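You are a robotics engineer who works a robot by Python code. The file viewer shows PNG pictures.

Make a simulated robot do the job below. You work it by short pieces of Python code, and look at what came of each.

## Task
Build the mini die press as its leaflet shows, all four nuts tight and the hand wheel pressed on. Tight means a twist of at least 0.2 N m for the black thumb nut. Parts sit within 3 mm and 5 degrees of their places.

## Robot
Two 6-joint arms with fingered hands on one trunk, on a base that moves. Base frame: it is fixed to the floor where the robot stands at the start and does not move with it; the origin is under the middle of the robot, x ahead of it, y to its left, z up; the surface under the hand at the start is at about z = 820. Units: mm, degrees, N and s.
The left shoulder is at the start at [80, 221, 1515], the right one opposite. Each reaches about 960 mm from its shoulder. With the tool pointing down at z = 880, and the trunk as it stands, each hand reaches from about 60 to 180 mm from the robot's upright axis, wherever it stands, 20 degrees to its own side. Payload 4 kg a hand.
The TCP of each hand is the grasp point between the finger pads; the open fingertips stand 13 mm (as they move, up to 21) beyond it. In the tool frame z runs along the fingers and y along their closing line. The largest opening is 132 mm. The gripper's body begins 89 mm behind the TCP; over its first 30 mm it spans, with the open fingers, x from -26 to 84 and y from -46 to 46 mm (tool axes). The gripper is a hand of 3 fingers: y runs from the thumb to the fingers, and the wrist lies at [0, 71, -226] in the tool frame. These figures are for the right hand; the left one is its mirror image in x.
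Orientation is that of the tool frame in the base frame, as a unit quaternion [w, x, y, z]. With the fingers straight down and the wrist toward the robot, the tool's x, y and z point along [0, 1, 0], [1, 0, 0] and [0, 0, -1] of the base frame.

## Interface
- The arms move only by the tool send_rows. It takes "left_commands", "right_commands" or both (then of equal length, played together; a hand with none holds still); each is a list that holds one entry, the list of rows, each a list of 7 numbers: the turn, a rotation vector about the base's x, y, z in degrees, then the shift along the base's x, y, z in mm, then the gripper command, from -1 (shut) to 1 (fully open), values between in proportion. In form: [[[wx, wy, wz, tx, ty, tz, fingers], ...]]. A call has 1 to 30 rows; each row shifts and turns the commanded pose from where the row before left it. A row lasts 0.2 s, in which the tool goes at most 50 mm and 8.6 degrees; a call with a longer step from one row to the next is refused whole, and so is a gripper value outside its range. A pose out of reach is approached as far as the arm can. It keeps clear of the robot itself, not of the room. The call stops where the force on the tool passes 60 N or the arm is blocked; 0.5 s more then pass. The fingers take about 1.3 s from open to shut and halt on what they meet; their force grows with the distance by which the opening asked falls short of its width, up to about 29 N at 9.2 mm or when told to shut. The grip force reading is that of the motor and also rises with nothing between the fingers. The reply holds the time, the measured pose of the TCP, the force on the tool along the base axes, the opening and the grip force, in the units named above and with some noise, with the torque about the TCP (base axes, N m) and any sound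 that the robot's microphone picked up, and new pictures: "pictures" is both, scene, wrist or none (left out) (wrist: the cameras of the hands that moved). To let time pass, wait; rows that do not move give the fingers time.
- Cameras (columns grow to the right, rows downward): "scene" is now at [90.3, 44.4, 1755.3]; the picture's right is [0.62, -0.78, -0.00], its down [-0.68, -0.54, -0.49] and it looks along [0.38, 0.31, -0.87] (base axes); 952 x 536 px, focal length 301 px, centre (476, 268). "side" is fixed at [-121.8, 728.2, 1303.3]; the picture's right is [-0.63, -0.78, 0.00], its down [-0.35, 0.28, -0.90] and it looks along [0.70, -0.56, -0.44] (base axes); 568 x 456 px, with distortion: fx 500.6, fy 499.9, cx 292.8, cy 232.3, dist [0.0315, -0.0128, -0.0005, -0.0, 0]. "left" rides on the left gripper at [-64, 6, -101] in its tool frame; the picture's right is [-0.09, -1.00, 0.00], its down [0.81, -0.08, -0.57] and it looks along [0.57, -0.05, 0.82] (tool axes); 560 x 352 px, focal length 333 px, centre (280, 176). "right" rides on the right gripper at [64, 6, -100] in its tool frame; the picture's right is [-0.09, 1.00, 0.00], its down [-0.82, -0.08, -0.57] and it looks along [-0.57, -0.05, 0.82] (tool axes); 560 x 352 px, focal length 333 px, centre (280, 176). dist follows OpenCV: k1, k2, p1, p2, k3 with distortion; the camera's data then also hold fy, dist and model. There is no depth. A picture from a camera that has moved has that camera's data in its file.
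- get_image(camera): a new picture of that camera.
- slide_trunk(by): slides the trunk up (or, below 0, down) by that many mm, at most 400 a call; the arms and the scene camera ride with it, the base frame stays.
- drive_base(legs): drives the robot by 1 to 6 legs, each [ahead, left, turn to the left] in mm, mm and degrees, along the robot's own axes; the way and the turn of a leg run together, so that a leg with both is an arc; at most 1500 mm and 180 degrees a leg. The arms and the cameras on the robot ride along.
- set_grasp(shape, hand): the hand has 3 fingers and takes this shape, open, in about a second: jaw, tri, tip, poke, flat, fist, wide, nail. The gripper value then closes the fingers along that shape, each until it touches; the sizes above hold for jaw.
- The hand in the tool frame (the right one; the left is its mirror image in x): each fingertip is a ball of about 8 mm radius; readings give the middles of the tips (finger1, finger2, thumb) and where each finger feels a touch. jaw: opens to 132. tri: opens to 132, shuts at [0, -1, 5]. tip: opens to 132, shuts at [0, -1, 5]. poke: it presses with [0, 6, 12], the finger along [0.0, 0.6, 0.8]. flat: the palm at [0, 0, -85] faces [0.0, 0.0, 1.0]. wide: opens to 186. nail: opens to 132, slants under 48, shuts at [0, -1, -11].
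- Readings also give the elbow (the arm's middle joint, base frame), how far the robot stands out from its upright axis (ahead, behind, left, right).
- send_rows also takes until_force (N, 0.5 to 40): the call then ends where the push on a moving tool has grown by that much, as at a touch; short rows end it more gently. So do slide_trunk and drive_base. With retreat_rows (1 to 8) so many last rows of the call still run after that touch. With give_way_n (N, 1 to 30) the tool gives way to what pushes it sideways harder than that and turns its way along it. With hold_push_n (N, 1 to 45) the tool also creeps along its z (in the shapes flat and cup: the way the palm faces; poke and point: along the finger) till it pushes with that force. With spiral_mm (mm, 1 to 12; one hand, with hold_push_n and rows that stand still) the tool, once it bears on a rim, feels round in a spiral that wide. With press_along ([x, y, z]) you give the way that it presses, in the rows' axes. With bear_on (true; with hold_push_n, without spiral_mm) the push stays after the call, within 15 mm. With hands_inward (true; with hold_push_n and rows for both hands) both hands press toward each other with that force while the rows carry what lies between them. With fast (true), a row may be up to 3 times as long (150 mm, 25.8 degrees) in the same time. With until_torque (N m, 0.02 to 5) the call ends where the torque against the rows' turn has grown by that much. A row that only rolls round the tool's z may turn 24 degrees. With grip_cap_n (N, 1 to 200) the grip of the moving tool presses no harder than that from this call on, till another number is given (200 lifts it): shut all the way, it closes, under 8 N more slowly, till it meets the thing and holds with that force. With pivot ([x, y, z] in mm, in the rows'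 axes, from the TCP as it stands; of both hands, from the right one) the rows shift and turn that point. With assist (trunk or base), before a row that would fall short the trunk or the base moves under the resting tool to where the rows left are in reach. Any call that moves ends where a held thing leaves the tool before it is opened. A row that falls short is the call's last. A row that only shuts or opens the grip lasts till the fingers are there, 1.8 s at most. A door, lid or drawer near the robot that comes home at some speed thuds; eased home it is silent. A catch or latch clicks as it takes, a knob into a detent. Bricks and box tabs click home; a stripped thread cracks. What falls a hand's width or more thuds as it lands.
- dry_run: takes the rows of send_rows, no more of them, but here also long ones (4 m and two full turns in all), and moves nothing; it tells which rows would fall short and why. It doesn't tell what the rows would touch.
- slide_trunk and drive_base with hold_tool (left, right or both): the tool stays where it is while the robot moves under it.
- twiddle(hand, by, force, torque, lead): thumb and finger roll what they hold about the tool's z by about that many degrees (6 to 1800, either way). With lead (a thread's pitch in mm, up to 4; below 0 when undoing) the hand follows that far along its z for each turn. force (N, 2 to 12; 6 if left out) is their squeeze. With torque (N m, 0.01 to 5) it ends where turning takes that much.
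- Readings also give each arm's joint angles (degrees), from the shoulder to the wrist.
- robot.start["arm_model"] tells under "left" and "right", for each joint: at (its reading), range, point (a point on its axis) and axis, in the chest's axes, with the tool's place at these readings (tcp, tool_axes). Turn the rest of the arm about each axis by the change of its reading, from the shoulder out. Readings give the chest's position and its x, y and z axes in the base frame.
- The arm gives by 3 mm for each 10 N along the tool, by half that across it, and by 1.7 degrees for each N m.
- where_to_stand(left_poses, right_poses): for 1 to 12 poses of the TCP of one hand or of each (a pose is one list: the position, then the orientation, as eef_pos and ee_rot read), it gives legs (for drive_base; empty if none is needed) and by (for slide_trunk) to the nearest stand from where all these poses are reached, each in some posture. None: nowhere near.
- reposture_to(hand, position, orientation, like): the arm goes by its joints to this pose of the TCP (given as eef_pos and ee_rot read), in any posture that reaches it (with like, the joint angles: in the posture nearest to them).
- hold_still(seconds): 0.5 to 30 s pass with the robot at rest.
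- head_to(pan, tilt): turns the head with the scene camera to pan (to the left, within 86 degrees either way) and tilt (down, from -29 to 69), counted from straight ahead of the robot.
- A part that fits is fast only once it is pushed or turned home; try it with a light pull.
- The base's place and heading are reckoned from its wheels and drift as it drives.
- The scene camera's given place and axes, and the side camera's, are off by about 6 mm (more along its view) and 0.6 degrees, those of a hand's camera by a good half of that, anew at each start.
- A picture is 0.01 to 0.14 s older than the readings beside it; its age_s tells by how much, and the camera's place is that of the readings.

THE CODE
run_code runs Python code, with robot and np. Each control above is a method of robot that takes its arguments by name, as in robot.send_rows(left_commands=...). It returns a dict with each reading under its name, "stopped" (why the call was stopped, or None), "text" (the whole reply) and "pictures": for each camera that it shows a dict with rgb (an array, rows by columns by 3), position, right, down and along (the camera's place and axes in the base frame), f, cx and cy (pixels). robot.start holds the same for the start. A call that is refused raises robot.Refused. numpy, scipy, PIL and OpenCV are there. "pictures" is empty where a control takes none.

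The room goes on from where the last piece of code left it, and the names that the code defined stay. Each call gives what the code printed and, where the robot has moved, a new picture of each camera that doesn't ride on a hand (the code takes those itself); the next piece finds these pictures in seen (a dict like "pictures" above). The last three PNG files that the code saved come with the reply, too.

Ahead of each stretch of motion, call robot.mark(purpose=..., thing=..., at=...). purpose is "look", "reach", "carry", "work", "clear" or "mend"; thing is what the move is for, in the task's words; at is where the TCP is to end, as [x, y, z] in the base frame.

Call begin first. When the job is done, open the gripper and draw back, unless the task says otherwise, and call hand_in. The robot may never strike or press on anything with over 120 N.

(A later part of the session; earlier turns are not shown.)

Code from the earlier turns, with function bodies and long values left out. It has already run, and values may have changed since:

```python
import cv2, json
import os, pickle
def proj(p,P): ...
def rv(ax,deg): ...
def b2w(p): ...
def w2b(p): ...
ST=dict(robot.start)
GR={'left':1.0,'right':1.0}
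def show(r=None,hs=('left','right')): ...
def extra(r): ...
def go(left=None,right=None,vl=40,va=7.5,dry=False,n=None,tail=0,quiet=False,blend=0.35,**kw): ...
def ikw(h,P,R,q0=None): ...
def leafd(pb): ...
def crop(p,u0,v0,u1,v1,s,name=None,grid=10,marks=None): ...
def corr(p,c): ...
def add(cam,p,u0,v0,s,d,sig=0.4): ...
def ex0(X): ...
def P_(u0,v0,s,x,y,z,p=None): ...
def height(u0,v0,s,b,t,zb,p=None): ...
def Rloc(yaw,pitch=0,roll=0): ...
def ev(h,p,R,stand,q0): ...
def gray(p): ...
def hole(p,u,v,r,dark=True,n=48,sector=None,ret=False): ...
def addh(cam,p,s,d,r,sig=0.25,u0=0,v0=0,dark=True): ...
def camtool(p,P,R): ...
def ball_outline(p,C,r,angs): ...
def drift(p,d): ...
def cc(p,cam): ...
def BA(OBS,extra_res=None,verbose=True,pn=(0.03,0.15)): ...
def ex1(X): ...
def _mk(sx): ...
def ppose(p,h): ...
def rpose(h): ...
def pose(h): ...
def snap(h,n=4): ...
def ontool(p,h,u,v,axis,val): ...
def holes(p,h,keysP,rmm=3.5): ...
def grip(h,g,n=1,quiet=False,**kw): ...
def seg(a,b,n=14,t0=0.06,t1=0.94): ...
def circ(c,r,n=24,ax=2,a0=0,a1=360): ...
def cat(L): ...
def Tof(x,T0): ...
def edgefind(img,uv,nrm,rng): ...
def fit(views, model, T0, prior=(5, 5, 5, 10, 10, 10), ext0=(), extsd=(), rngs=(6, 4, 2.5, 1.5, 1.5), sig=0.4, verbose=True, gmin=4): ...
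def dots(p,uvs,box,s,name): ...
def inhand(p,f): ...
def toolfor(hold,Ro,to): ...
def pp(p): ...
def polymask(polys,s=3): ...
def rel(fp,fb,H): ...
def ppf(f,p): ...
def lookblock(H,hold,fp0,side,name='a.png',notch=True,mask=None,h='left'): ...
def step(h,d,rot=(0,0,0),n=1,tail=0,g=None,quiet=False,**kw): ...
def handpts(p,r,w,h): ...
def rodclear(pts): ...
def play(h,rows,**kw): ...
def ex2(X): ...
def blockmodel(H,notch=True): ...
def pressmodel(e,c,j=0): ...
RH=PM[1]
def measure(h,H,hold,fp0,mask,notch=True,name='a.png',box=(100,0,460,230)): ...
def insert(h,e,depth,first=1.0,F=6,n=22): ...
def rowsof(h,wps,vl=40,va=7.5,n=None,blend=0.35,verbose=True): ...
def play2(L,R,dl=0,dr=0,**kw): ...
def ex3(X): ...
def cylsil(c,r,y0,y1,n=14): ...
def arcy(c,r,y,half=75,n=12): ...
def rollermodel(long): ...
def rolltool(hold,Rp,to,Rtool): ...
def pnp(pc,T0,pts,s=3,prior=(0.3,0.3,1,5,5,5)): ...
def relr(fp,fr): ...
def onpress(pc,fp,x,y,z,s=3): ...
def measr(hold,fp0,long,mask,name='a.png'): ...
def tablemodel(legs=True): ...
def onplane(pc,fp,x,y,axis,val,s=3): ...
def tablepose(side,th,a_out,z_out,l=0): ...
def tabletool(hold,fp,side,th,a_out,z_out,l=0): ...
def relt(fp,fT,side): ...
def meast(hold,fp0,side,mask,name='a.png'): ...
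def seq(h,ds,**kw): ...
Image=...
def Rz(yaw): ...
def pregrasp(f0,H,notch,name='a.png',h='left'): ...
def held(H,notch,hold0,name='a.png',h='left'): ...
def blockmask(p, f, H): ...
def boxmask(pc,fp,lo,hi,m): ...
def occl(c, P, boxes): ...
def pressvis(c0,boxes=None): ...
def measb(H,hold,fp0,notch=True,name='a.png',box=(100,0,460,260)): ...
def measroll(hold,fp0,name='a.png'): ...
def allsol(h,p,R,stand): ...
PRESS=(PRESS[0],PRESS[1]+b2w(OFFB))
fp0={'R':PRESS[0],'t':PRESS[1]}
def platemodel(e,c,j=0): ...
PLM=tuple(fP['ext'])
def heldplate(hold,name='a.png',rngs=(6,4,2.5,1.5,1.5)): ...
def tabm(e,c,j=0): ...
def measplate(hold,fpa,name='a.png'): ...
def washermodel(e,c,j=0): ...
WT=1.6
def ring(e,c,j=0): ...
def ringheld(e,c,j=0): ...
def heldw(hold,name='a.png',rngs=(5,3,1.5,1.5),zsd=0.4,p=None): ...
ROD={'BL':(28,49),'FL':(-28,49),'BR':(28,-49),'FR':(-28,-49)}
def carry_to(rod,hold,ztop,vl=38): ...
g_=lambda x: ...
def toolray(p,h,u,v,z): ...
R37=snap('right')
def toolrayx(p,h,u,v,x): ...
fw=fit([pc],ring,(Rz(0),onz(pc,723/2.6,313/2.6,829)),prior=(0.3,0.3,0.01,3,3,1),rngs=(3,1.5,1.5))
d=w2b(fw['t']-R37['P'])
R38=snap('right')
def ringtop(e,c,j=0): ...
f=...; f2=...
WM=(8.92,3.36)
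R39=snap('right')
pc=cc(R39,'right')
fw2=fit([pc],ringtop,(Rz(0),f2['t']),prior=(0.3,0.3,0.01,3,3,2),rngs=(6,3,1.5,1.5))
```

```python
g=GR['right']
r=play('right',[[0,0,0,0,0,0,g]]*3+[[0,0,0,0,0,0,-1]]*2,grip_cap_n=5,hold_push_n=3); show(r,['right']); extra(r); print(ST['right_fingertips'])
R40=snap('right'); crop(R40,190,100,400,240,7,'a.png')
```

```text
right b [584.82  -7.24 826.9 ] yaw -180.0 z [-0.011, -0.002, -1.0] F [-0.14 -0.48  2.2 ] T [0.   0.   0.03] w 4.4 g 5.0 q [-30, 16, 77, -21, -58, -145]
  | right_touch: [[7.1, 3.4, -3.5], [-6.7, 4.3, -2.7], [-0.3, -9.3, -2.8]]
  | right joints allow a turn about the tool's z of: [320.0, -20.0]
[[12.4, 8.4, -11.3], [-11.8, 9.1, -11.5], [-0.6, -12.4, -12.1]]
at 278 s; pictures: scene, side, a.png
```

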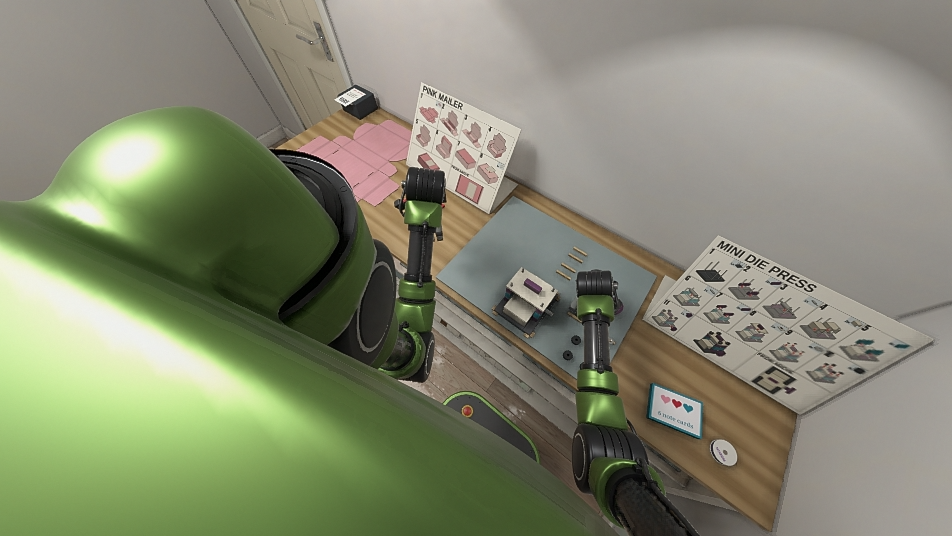

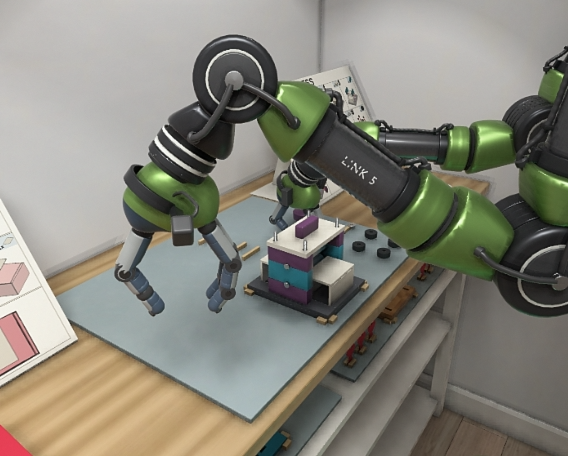

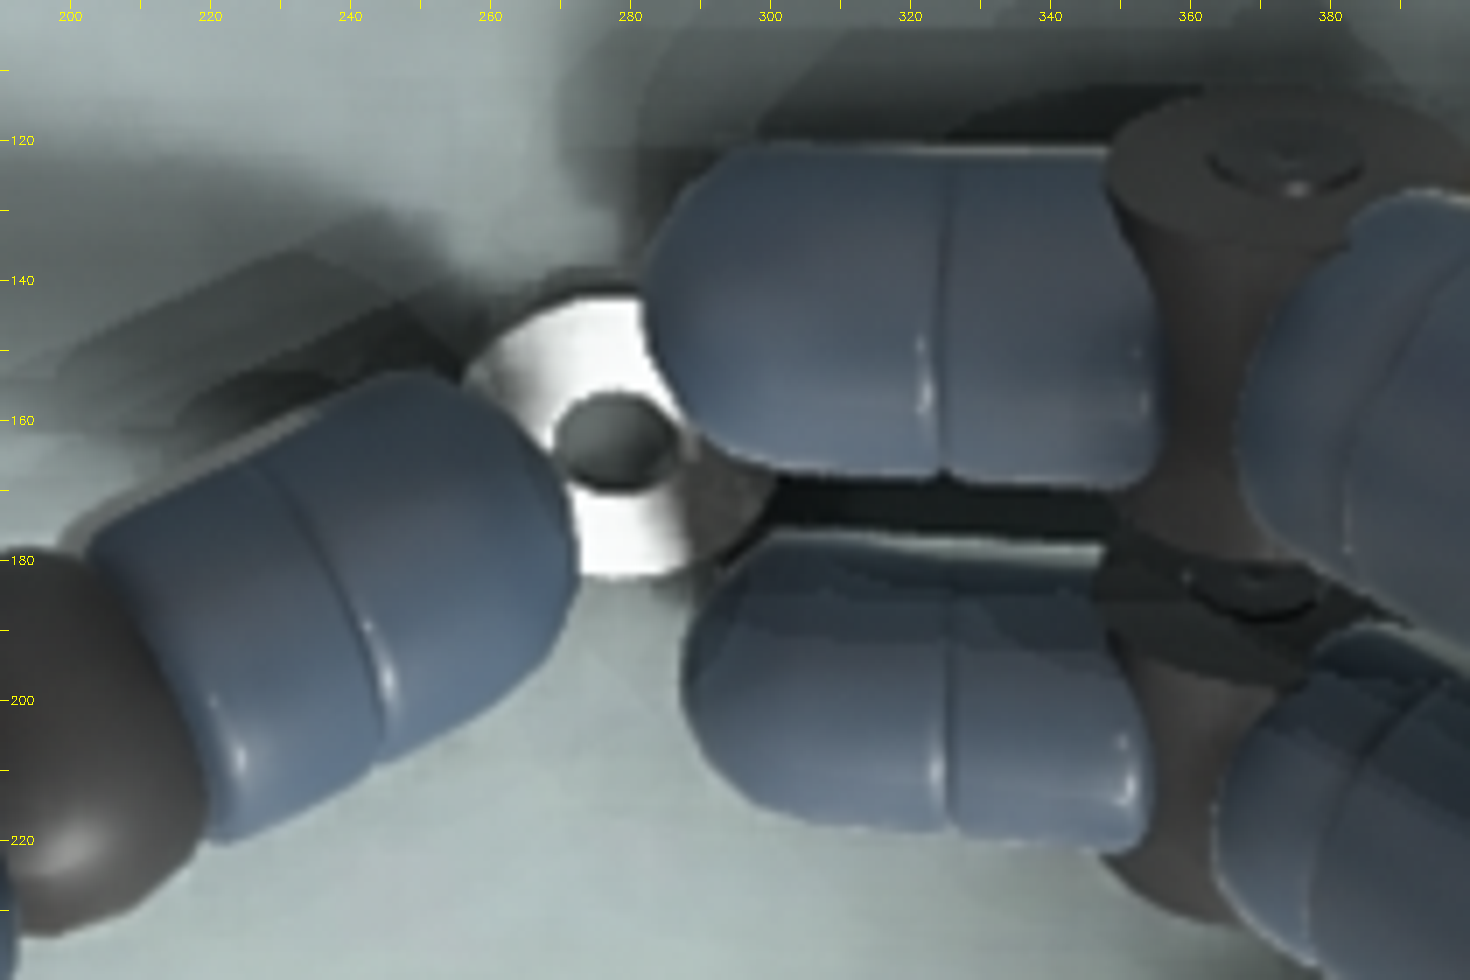

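```python
robot.mark(purpose='carry',thing='first washer',at=pp([28,49,97]).tolist())
r=seq('right',[(0,0,4),(0,0,8),(0,0,4),(0,0,0)]); print(ST['right_fingertips'])
R41=snap('right'); crop(R41,190,100,400,240,7,'a.png')
```

```text
right b [583.48  -5.36 840.59] yaw -179.9 z [-0.009, -0.001, -1.0] F [ 0.55  0.46 -1.  ] T [-0.01  0.02  0.01] w 4.4 g 5.1 q [-30, 16, 79, -21, -60, -146]
  | right_touch: [[8.5, 3.2, -2.6], [-7.5, 3.9, -3.3], [-0.3, -8.7, -3.5]]
  | right joints allow a turn about the tool's z of: [320.0, -20.0]
[[12.4, 8.4, -11.3], [-11.8, 9.1, -11.5], [-0.6, -12.4, -12.1]]
at 279 s; pictures: scene, side, a.png
```

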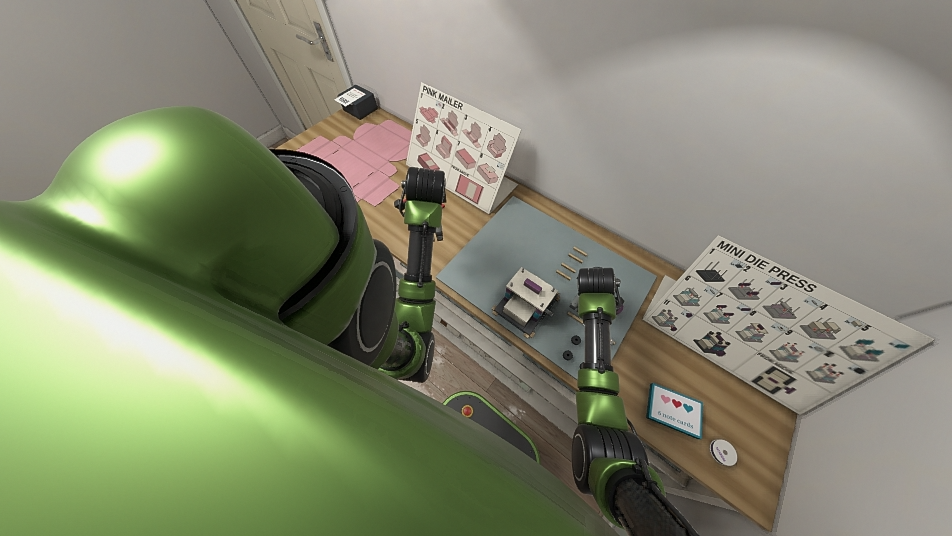

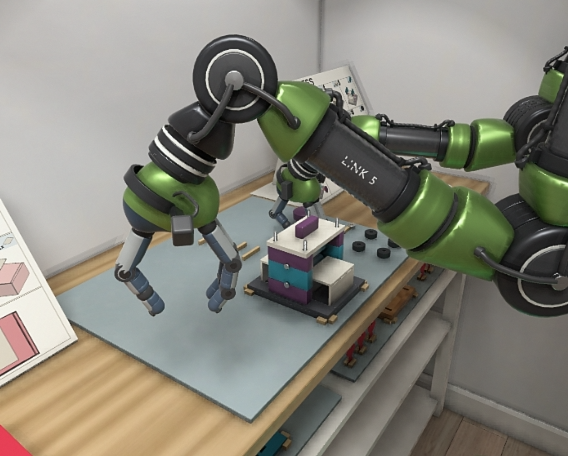

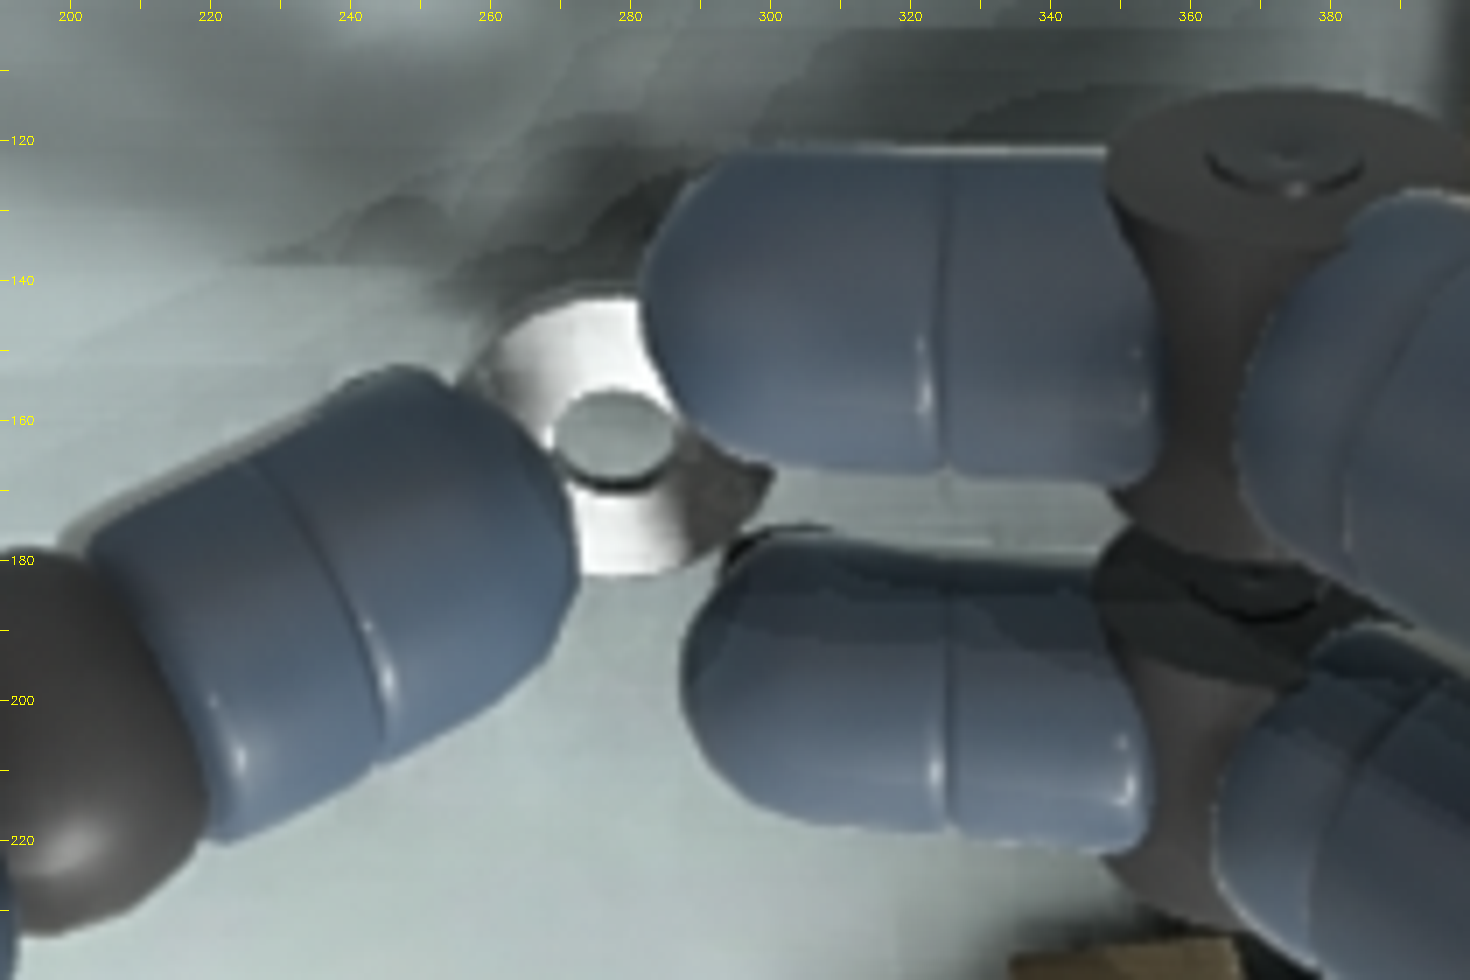

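```python
def fingmask(p,grow=1.2):
    # balls and last links of the three fingers as the hand camera sees them
    pc=cc(p,'right'); m=np.zeros((352,560),np.uint8); nail=p['tips'][:,2].mean()<-4
    for i,t in enumerate(p['tips']):
        s=1 if i<2 else -1
        d=np.array([0,s*20.5,-6.5]) if (nail and i<2) else (np.array([0,s*15,-15]) if nail else np.array([0,s*13,-16]))
        for k in np.linspace(0,1.6,17):
            W=p['P']+p['R']@(t+d*k); z=(W-pc['position'])@pc['along']; c=proj(pc,W)
            cv2.circle(m,(int(round(c[0]-0.5)),int(round(c[1]-0.5))),int(round(pc['f']*(8+(1.5 if k>0.7 else 0))/z+grow)),1,-1)
    return m>0
def heldw(hold,name='a.png',rngs=(4,2.5,1.5,1.5),zsd=0.5,p=None):
    p=p or snap('right'); pc=cc(p,'right'); pc['mask']=fingmask(p,0)
    f=fit([pc],ringtop,(p['R']@hold[0],p['P']+p['R']@hold[1]),prior=(0.5,0.5,0.01,3,3,zsd),rngs=rngs); hh=inhand(p,f)
    print('washer',w2b(f['t']),hh[1]); dots(p,f['uv'],(190,100,400,240),7,name); return p,f,hh
R41,f41w,hw=heldw((inhand(R39,fw2)[0],np.array([0.1,-1.8,-2.4])),'b.png',p=R41)
def carry_to(rod,hold,ztop,vl=38,zc=975):
    Pt,Rt=toolfor(hold,PRESS[0],pp([*ROD[rod],ztop])); P,R=pose('right'); b=w2b(P); t=w2b(Pt)
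    if rod[1]=='L': zc=max(zc,975)
    else: zc=max(t[2]+8,zc-8)
    u=(t-b)[:2]; L=np.linalg.norm(u); u/=L; s1=(30-b[1])/u[1]
    wp=[(P+[0,0,18],R),(b2w([*(b[:2]+u*max(s1-10,5)),zc]),Rt),(b2w([*(t[:2]-u*14),zc]),Rt),(Pt,Rt)]
    rows,S,m=rowsof('right',wp,vl=vl); print([w2b(s[0]).round().tolist() for s in S])
    return go(right=wp,vl=vl,tail=1)
carry_to('BL',hw,RH+WT+7,vl=32)
R42,f42w,hw2=heldw(hw); crop(R42,0,0,560,352,2.6,'c.png')
```

```text
fit n 38 med 0.19 inl 0.76 x [-0.13  0.12  0.    0.01  0.24  0.  ] sd [0.47 0.52 0.01 0.08 0.27 0.42]
washer [585.31  -5.22 842.97] [-0.14 -1.81 -2.4 ]
right 12 min margin 23 q [ -51.   26.   83.  -30.  -82. -133.]
[[583.0, -5.0, 841.0], [583.0, -5.0, 854.0], [581.0, -0.0, 882.0], [578.0, 6.0, 911.0], [576.0, 13.0, 939.0], [571.0, 24.0, 961.0], [563.0, 42.0, 973.0], [552.0, 67.0, 975.0], [541.0, 94.0, 975.0], [529.0, 121.0, 975.0], [518.0, 148.0, 975.0], [511.0, 164.0, 965.0], [509.0, 169.0, 958.0]]
right b [509.62 166.59 958.77] yaw -180.0 z [-0.009, -0.001, -1.0] F [-0.66 -0.12  0.  ] T [ 0.    0.01 -0.02] w 4.4 g 5.4 q [-50, 26, 84, -29, -82, -134]
  | right_touch: [[7.6, 4.7, -3.0], [-7.2, 4.5, -3.0], [-0.7, -9.6, -1.8]]
  | right joints allow a turn about the tool's z of: [60.0, -30.0]
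fit n 38 med 0.33 inl 0.71 x [ 0.05  0.07 -0.   -0.09 -0.04  0.13] sd [0.46 0.5  0.01 0.09 0.31 0.46]
washer [511.36 166.69 961.28] [-0.1  -1.72 -2.53]
at 282 s; pictures: scene, side, b.png, a.png, c.png
```

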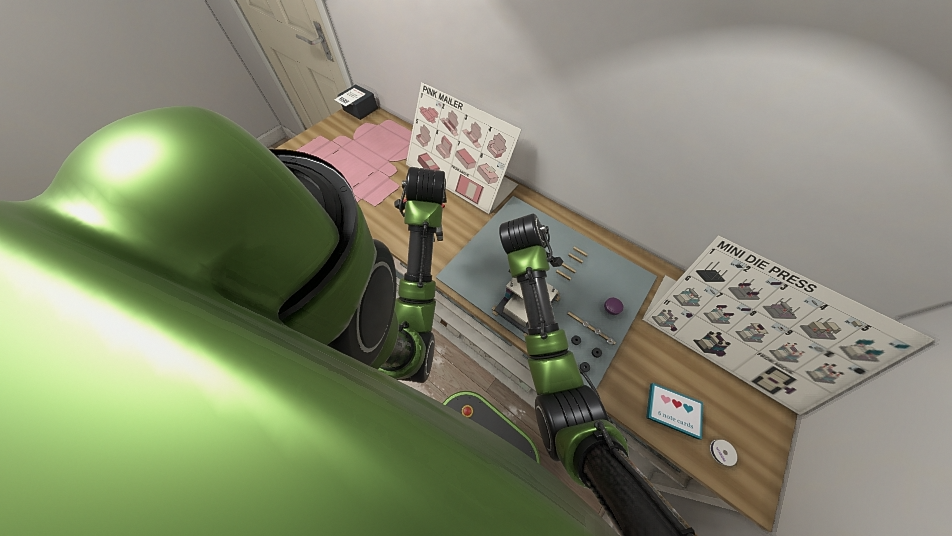

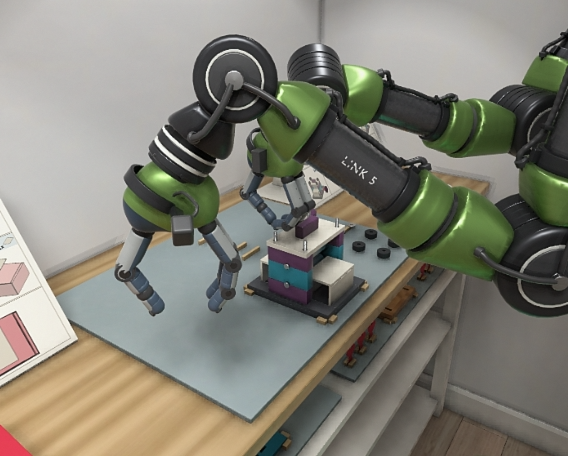

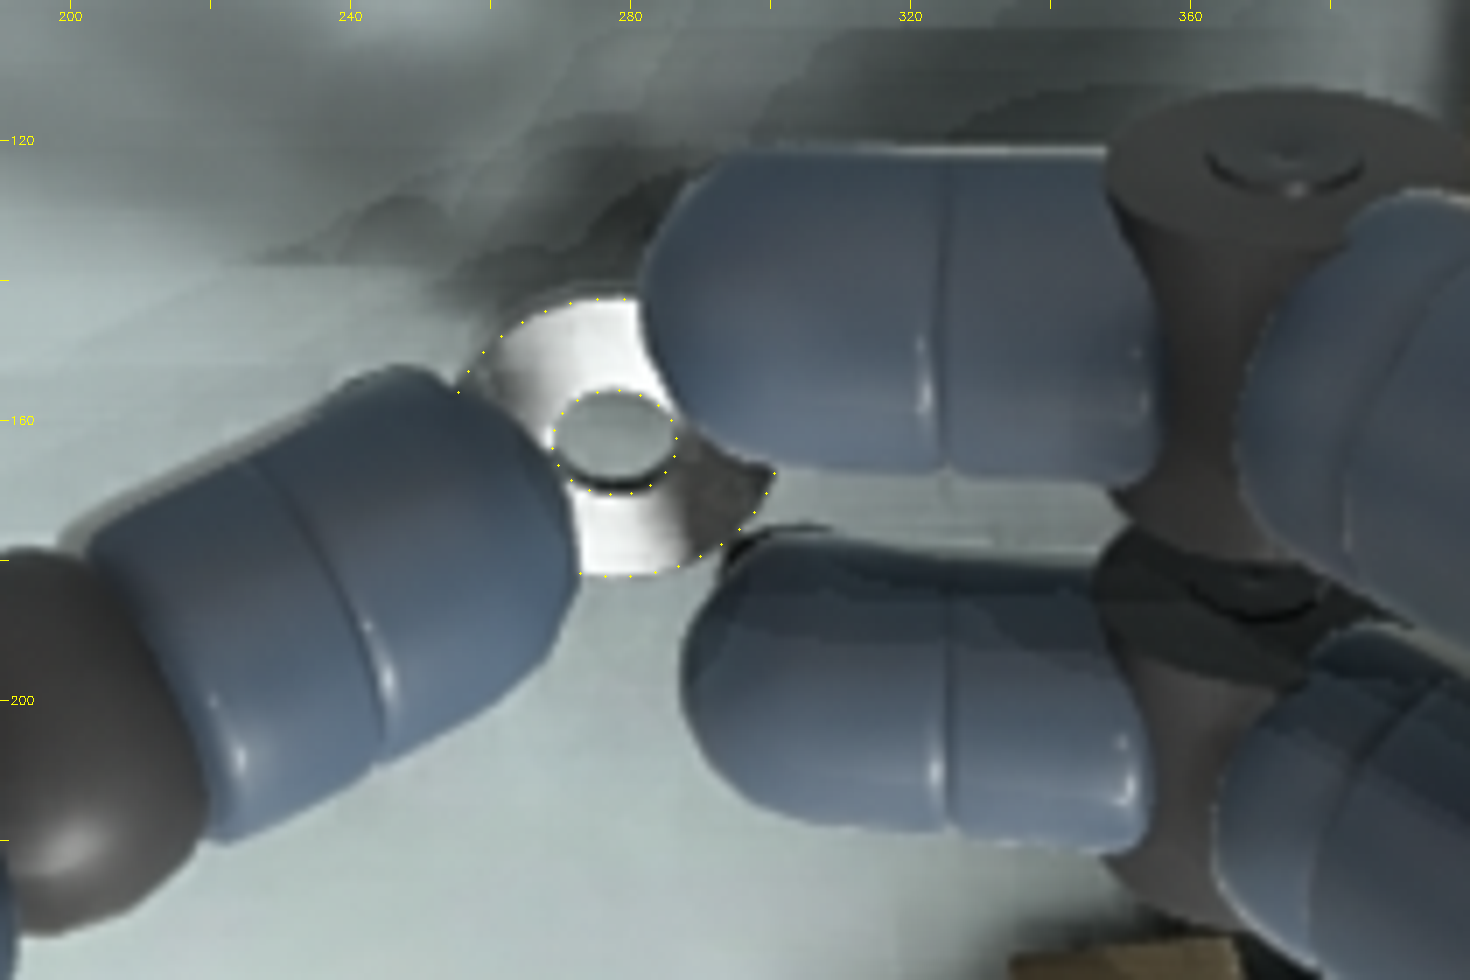

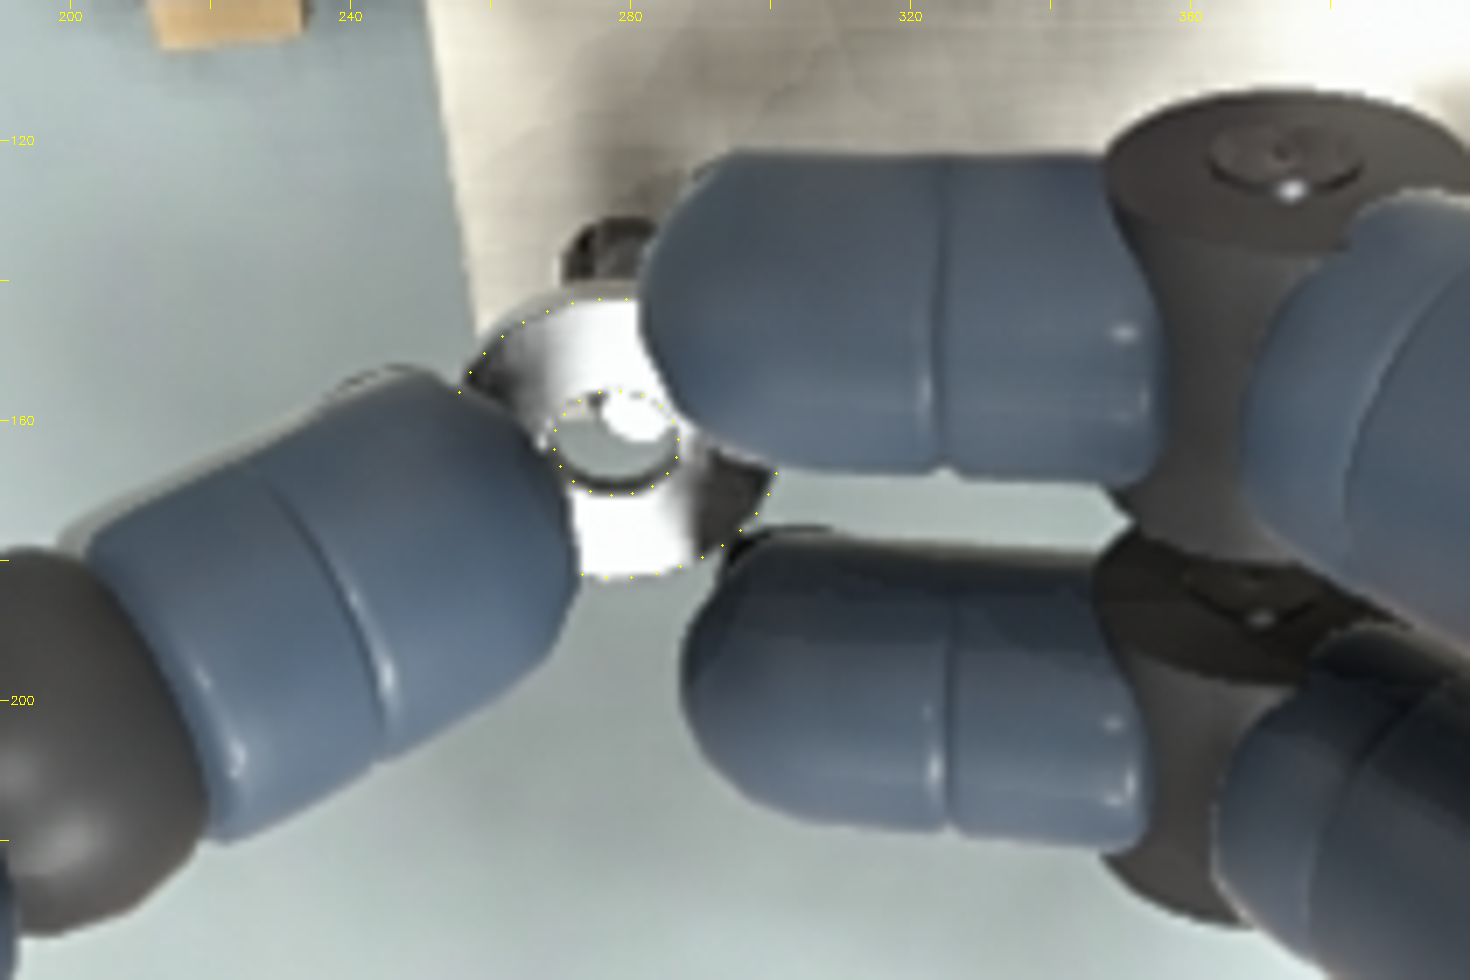

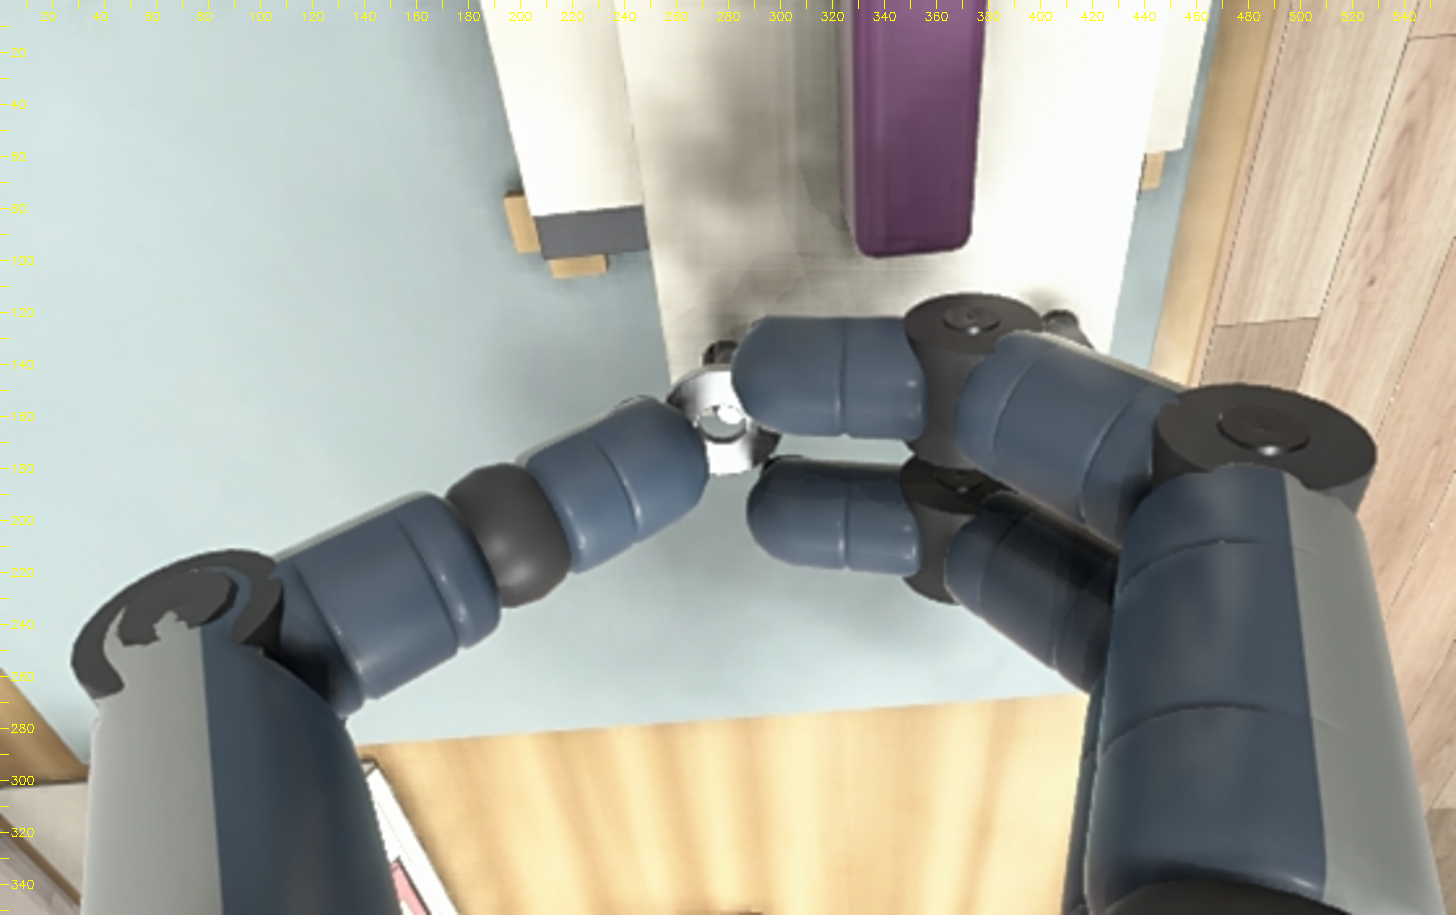

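```python
ZP=94.3; POFF=np.array([-0.5,0.15,0])
def topmodel(c0,skip=(),holes=True):
    A,L,r,hw_,hl,hh=PLM; E=[]; o=POFF+[0,0,ZP]
    for s in(-1,1):
        E+=[seg(o+[s*A,-L,0],o+[s*A,L,0],50,0.02,0.98),seg(o+[-A,s*L,0],o+[A,s*L,0],24)]
    for k,(x,y) in ROD.items():
        if k in skip: continue
        an=np.degrees(np.arctan2(c0[1]-y,c0[0]-x))
        if holes: E.append(circ(o+[x,y,0],r,10,2,an-70,an+85))
        E.append(circ([x,y,RH],2.1,8,2,an+180-60,an+180+75))
    sy=1 if c0[1]<20 else -1
    E+=[seg(o+[-hw_+2,hl-0.4,hh-0.3],o+[hw_-2,hl-0.4,hh-0.3],8)]
    if c0[1]<-35: E+=[seg(o+[-hw_+2,-hl,0],o+[hw_-2,-hl,0],8)]
    P,D=cat(E); k=~occl(c0,P,[(o+[-hw_+0.5,-hl+1,0.3],o+[hw_-0.5,hl-1,hh-1])]); P=P[k]; D=D[k]
    return lambda e,c,j=0:(P,D)
def fittop(p,held_f=None,rad=9,h=1.6,skip=(),holes=True,fpa=None,rngs=(7,4,2.5,1.5,1.5),extra_mask=None):
    fpa=fpa or fp0; pc=cc(p,'right'); m=fingmask(p,3).astype(np.uint8)
    for k in np.linspace(1,4,10):
        pass
    m[200:,:]=1 if False else m[200:,:]
    if held_f is not None:
        pts=np.vstack([circ([0,0,z],rad+0.8,24)[0] for z in(0,-h)])@held_f['R'].T+held_f['t']; cv2.fillConvexPoly(m,cv2.convexHull(proj(pc,pts).round().astype(np.int32)),1)
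    m|=polymask([[(0,540),(420,480),(520,620),(360,730),(440,915),(0,915)],[(930,330),(1040,320),(1250,380),(1456,380),(1456,915),(1060,915),(1080,700),(930,600)]],s=2.6).astype(np.uint8)
    pc['mask']=m>0
    fp=fit([pc],topmodel(fpa['R'].T@(pc['position']-fpa['t']),skip,holes),(fpa['R'],fpa['t']),prior=(0.15,0.15,0.5,3,3,2),rngs=rngs)
    print('press',w2b(fp['t'])); return fp
fp42=fittop(R42,f42w,skip=())
t=fp42['R'].T@(f42w['t']-fp42['t']); print('washer top in press',t)
print('rod tip',onplane(cc(R42,'right'),fp42,280.9,159.1,2,RH,s=1))
dots(R42,fp42['uv']+f42w['uv'],(200,0,480,200),5,'a.png')
```

```text
fit n 51 med 0.11 inl 0.98 x [ 0.06 -0.01 -0.26  1.22  1.66 -1.7 ] sd [0.16 0.15 0.1  0.22 0.32 0.16]
press [483.62 121.66 840.3 ]
washer top in press [ 27.57  45.29 120.92]
rod tip [ 26.83  50.12 110.25]
at 282 s; pictures: a.png
```

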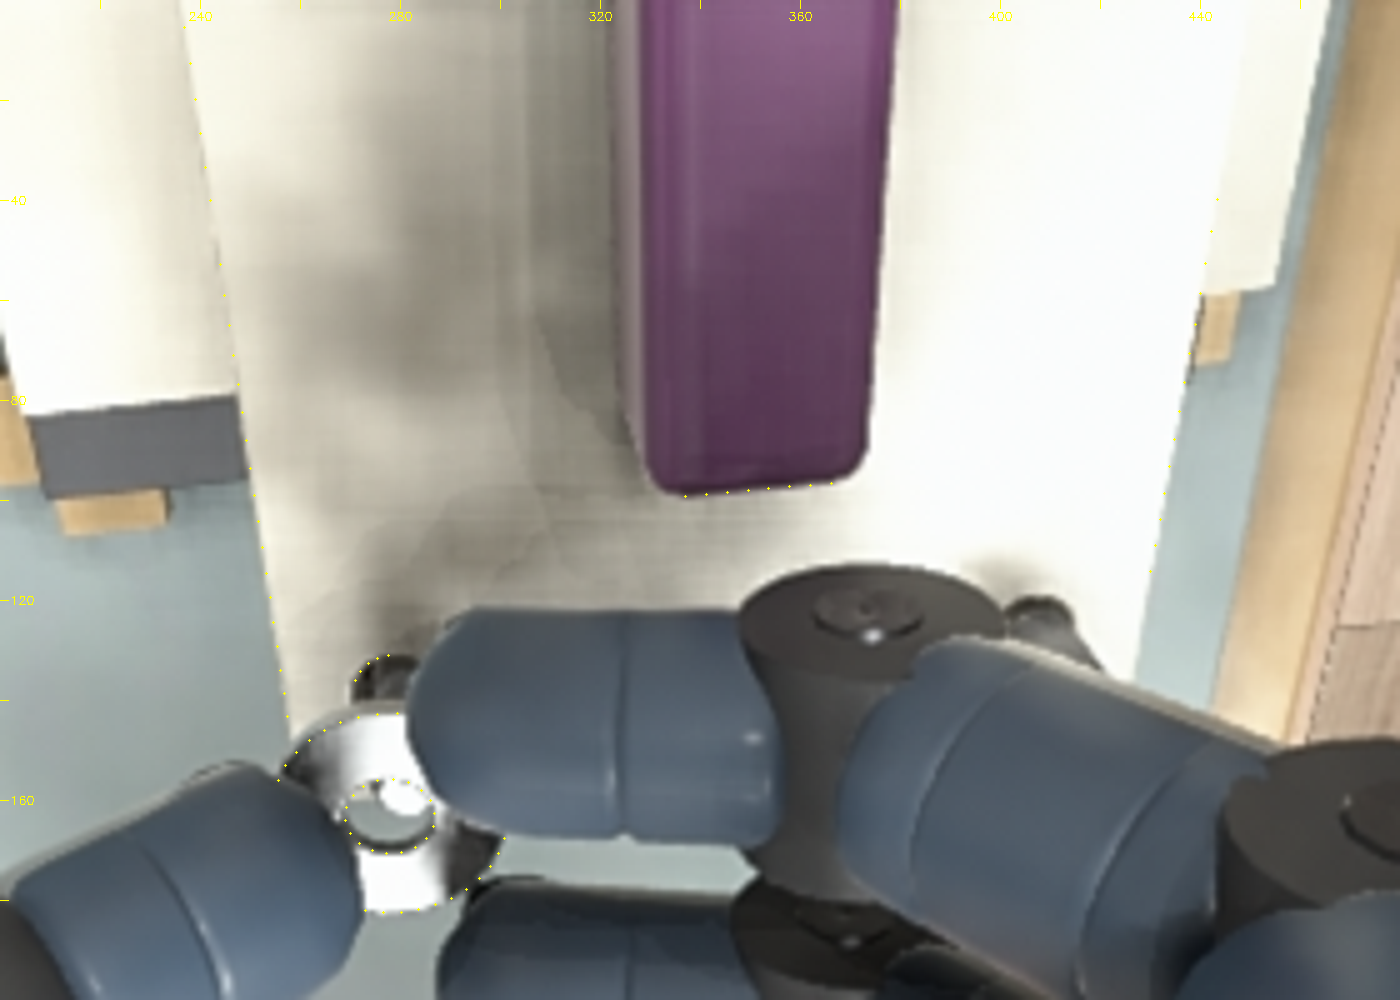

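```python
seq('right',[(-0.3,1.9,-2.5),(-0.3,1.8,-2.5),(0,0,-1),(0,0,0)])
POFF=np.array([0.5,-0.3,0])
def measw(hold,fpa,skip=()):
    p,f,hh=heldw(hold,'b.png',zsd=0.1); fp=fittop(p,f,skip=skip,fpa=fpa)
    t=fp['R'].T@(f['t']-fp['t']); print('washer top in press',t)
    a=crop(p,245,125,315,195,10,grid=5)
    pc=cc(p,'right')
    for k,(x,y) in ROD.items():
        for q in proj(pc,circ([x,y,RH],2.1,12)[0]@fp['R'].T+fp['t']): cv2.circle(a,tuple(int(round(t_)) for t_ in (q-[245,125])*10-0.5),2,(255,0,0),-1)
    dots(p,fp['uv']+f['uv'],(140,0,480,280),2.5,'a.png'); Image.fromarray(np.hstack([np.array(Image.open('a.png')),a])).save('a.png')
    os.remove('b.png')
    return p,fp,f,t
R43,fp43,f43w,t=measw(hw,fp42)
```

```text
right b [508.99 170.48 953.12] yaw 180.0 z [-0.01, -0.0, -1.0] F [-0.85 -0.06  0.7 ] T [0.   0.01 0.  ] w 4.4 g 4.8 q [-50, 26, 82, -30, -82, -133]
  | right_touch: [[7.2, 4.1, -3.3], [-6.2, 4.6, -2.6], [0.0, -10.5, -2.0]]
  | right joints allow a turn about the tool's z of: [60.0, -30.0]
fit n 38 med 0.28 inl 0.79 x [-0.04  0.17 -0.    0.    0.06  0.  ] sd [0.43 0.57 0.01 0.08 0.08 0.1 ]
washer [510.83 170.68 955.51] [-0.2  -1.81 -2.4 ]
fit n 55 med 0.18 inl 0.95 x [ 0.01  0.01 -0.13 -1.08  0.11  0.49] sd [0.13 0.14 0.11 0.22 0.26 0.15]
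press [482.54 121.78 840.79]
washer top in press [ 27.96  49.25 114.65]
at 283 s; pictures: scene, side, a.png
```

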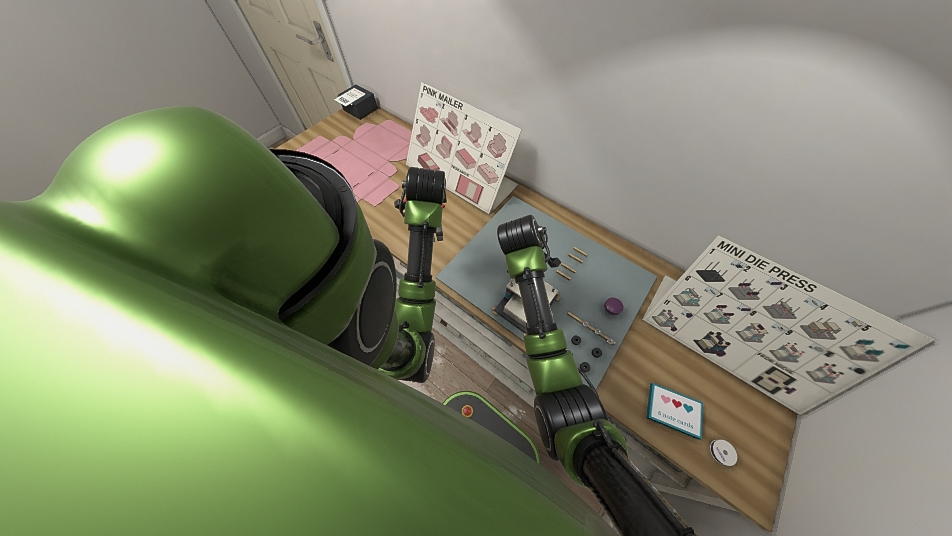

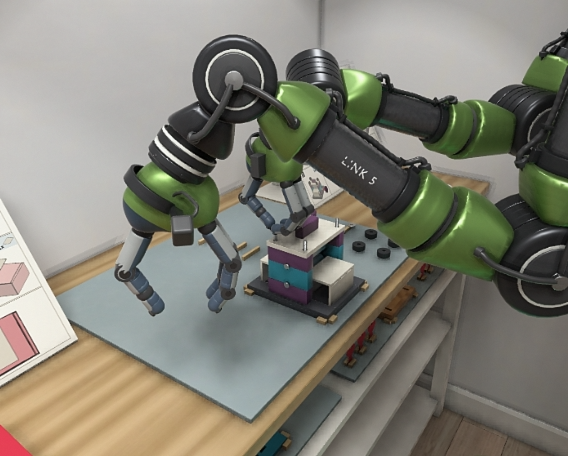

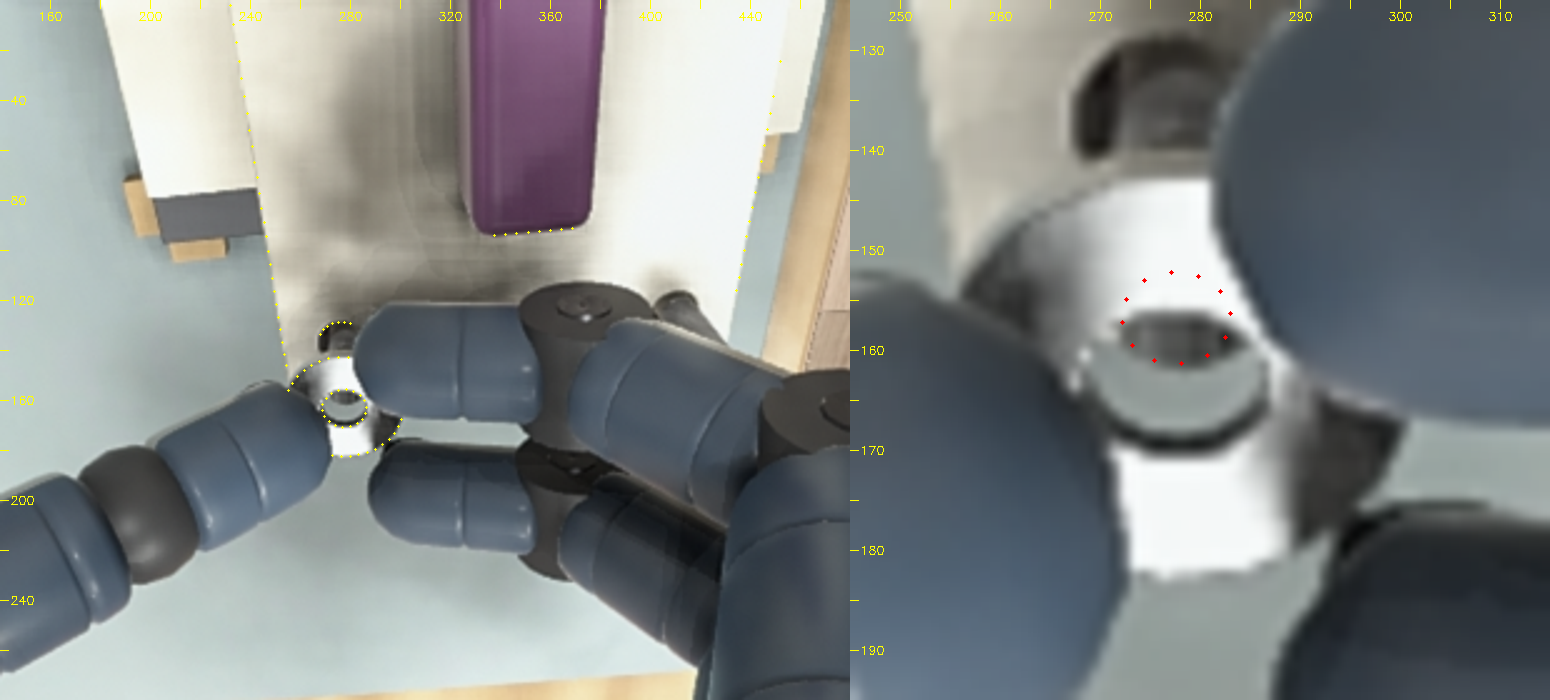

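```python
r=seq('right',[(0,0,-1.2)]*5+[(0,0,-2.2)]*4+[(0,0,0)],until_force=2.5)
R44,fp44,f44w,t=measw(hw,fp43)
```

```text
STOPPED: stopped in row 6 (right hand): the force on the tool changed by as much as was asked; the commanded pose now lies on the row's line, as far along as the tool got
right b [510.41 172.13 950.21] yaw -180.0 z [-0.01, -0.001, -1.0] F [ 0.33 -0.3  -0.3 ] T [-0.02 -0.02 -0.01] w 4.5 g 4.6 q [-51, 26, 82, -30, -81, -132]
  | right_touch: [[7.7, 2.5, -4.6], [-7.4, 2.6, -4.0], [-0.8, -10.0, -1.5]]
  | right joints allow a turn about the tool's z of: [70.0, -30.0]
  | stopped in row 6 (right hand): the force on the tool changed by as much as was asked; the commanded pose now lies on the row's line, as far along as the tool got
fit n 39 med 0.22 inl 0.77 x [-0.35  8.29  0.    0.22  0.36 -0.01] sd [0.61 1.99 0.01 0.07 0.08 0.1 ]
washer [512.46 172.63 952.58] [-0.5  -2.03 -2.4 ]
fit n 53 med 0.22 inl 0.89 x [ 0.01 -0.01 -0.    1.13 -0.12  0.58] sd [0.14 0.15 0.13 0.23 0.29 0.16]
press [483.67 121.65 841.37]
washer top in press [ 28.45  51.35 111.13]
at 285 s; pictures: scene, side, a.png
```

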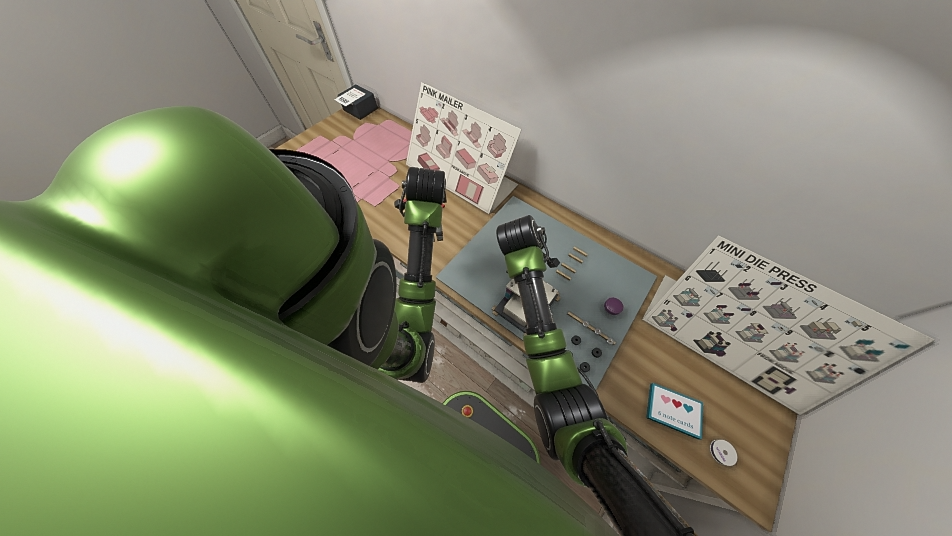

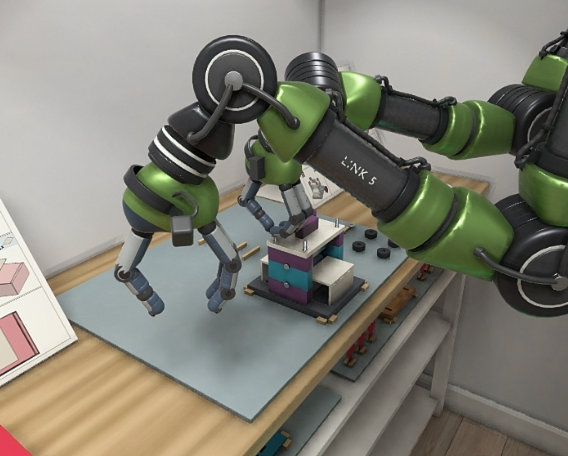

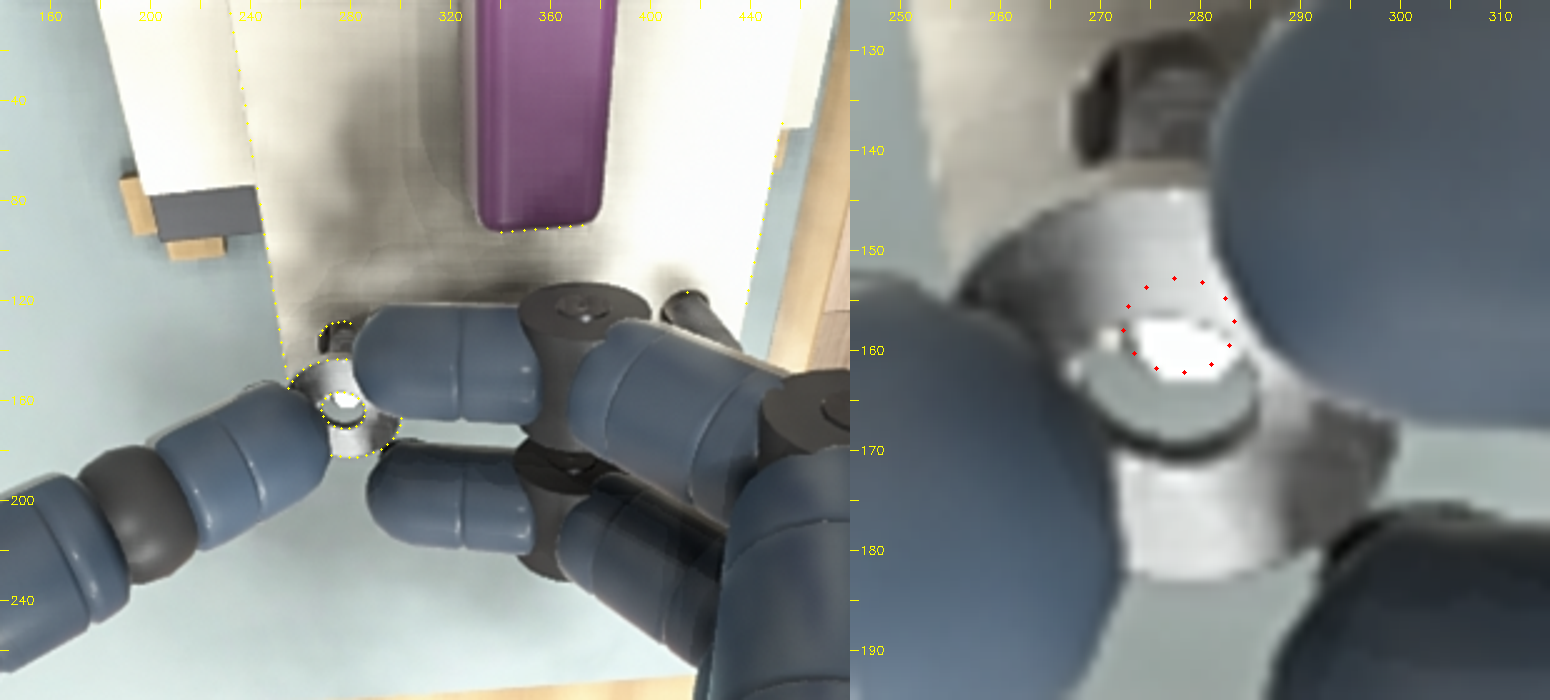

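```python
r=seq('right',[(-0.2,-1.4,0.4),(0,0,0),(0,0,0)])
hw=(hw[0]@rv([0,1,0],8),np.array([-0.1,-2.0,-3.0]))
R45,fp45,f45w,t=measw(hw,fp44)
```

```text
right b [507.45 171.03 951.01] yaw 180.0 z [-0.009, -0.001, -1.0] F [-0.3  -0.33 -0.5 ] T [-0.02  0.02  0.02] w 4.4 g 5.4 q [-50, 26, 82, -30, -81, -132]
  | right_touch: [[6.4, 3.5, -4.2], [-7.3, 3.3, -4.6], [0.5, -9.5, -2.7]]
  | right joints allow a turn about the tool's z of: [70.0, -30.0]
fit n 39 med 0.25 inl 0.72 x [-0.72  0.06 -0.    0.    0.02 -0.01] sd [0.75 0.49 0.01 0.08 0.09 0.1 ]
washer [509.47 171.15 953.98] [-0.12 -2.   -2.99]
fit n 52 med 0.18 inl 0.96 x [-0.03  0.01  0.01 -2.26 -0.04  0.3 ] sd [0.14 0.15 0.11 0.22 0.28 0.15]
press [481.41 121.62 841.67]
washer top in press [ 27.73  49.83 112.26]
at 285 s; pictures: scene, side, a.png
```

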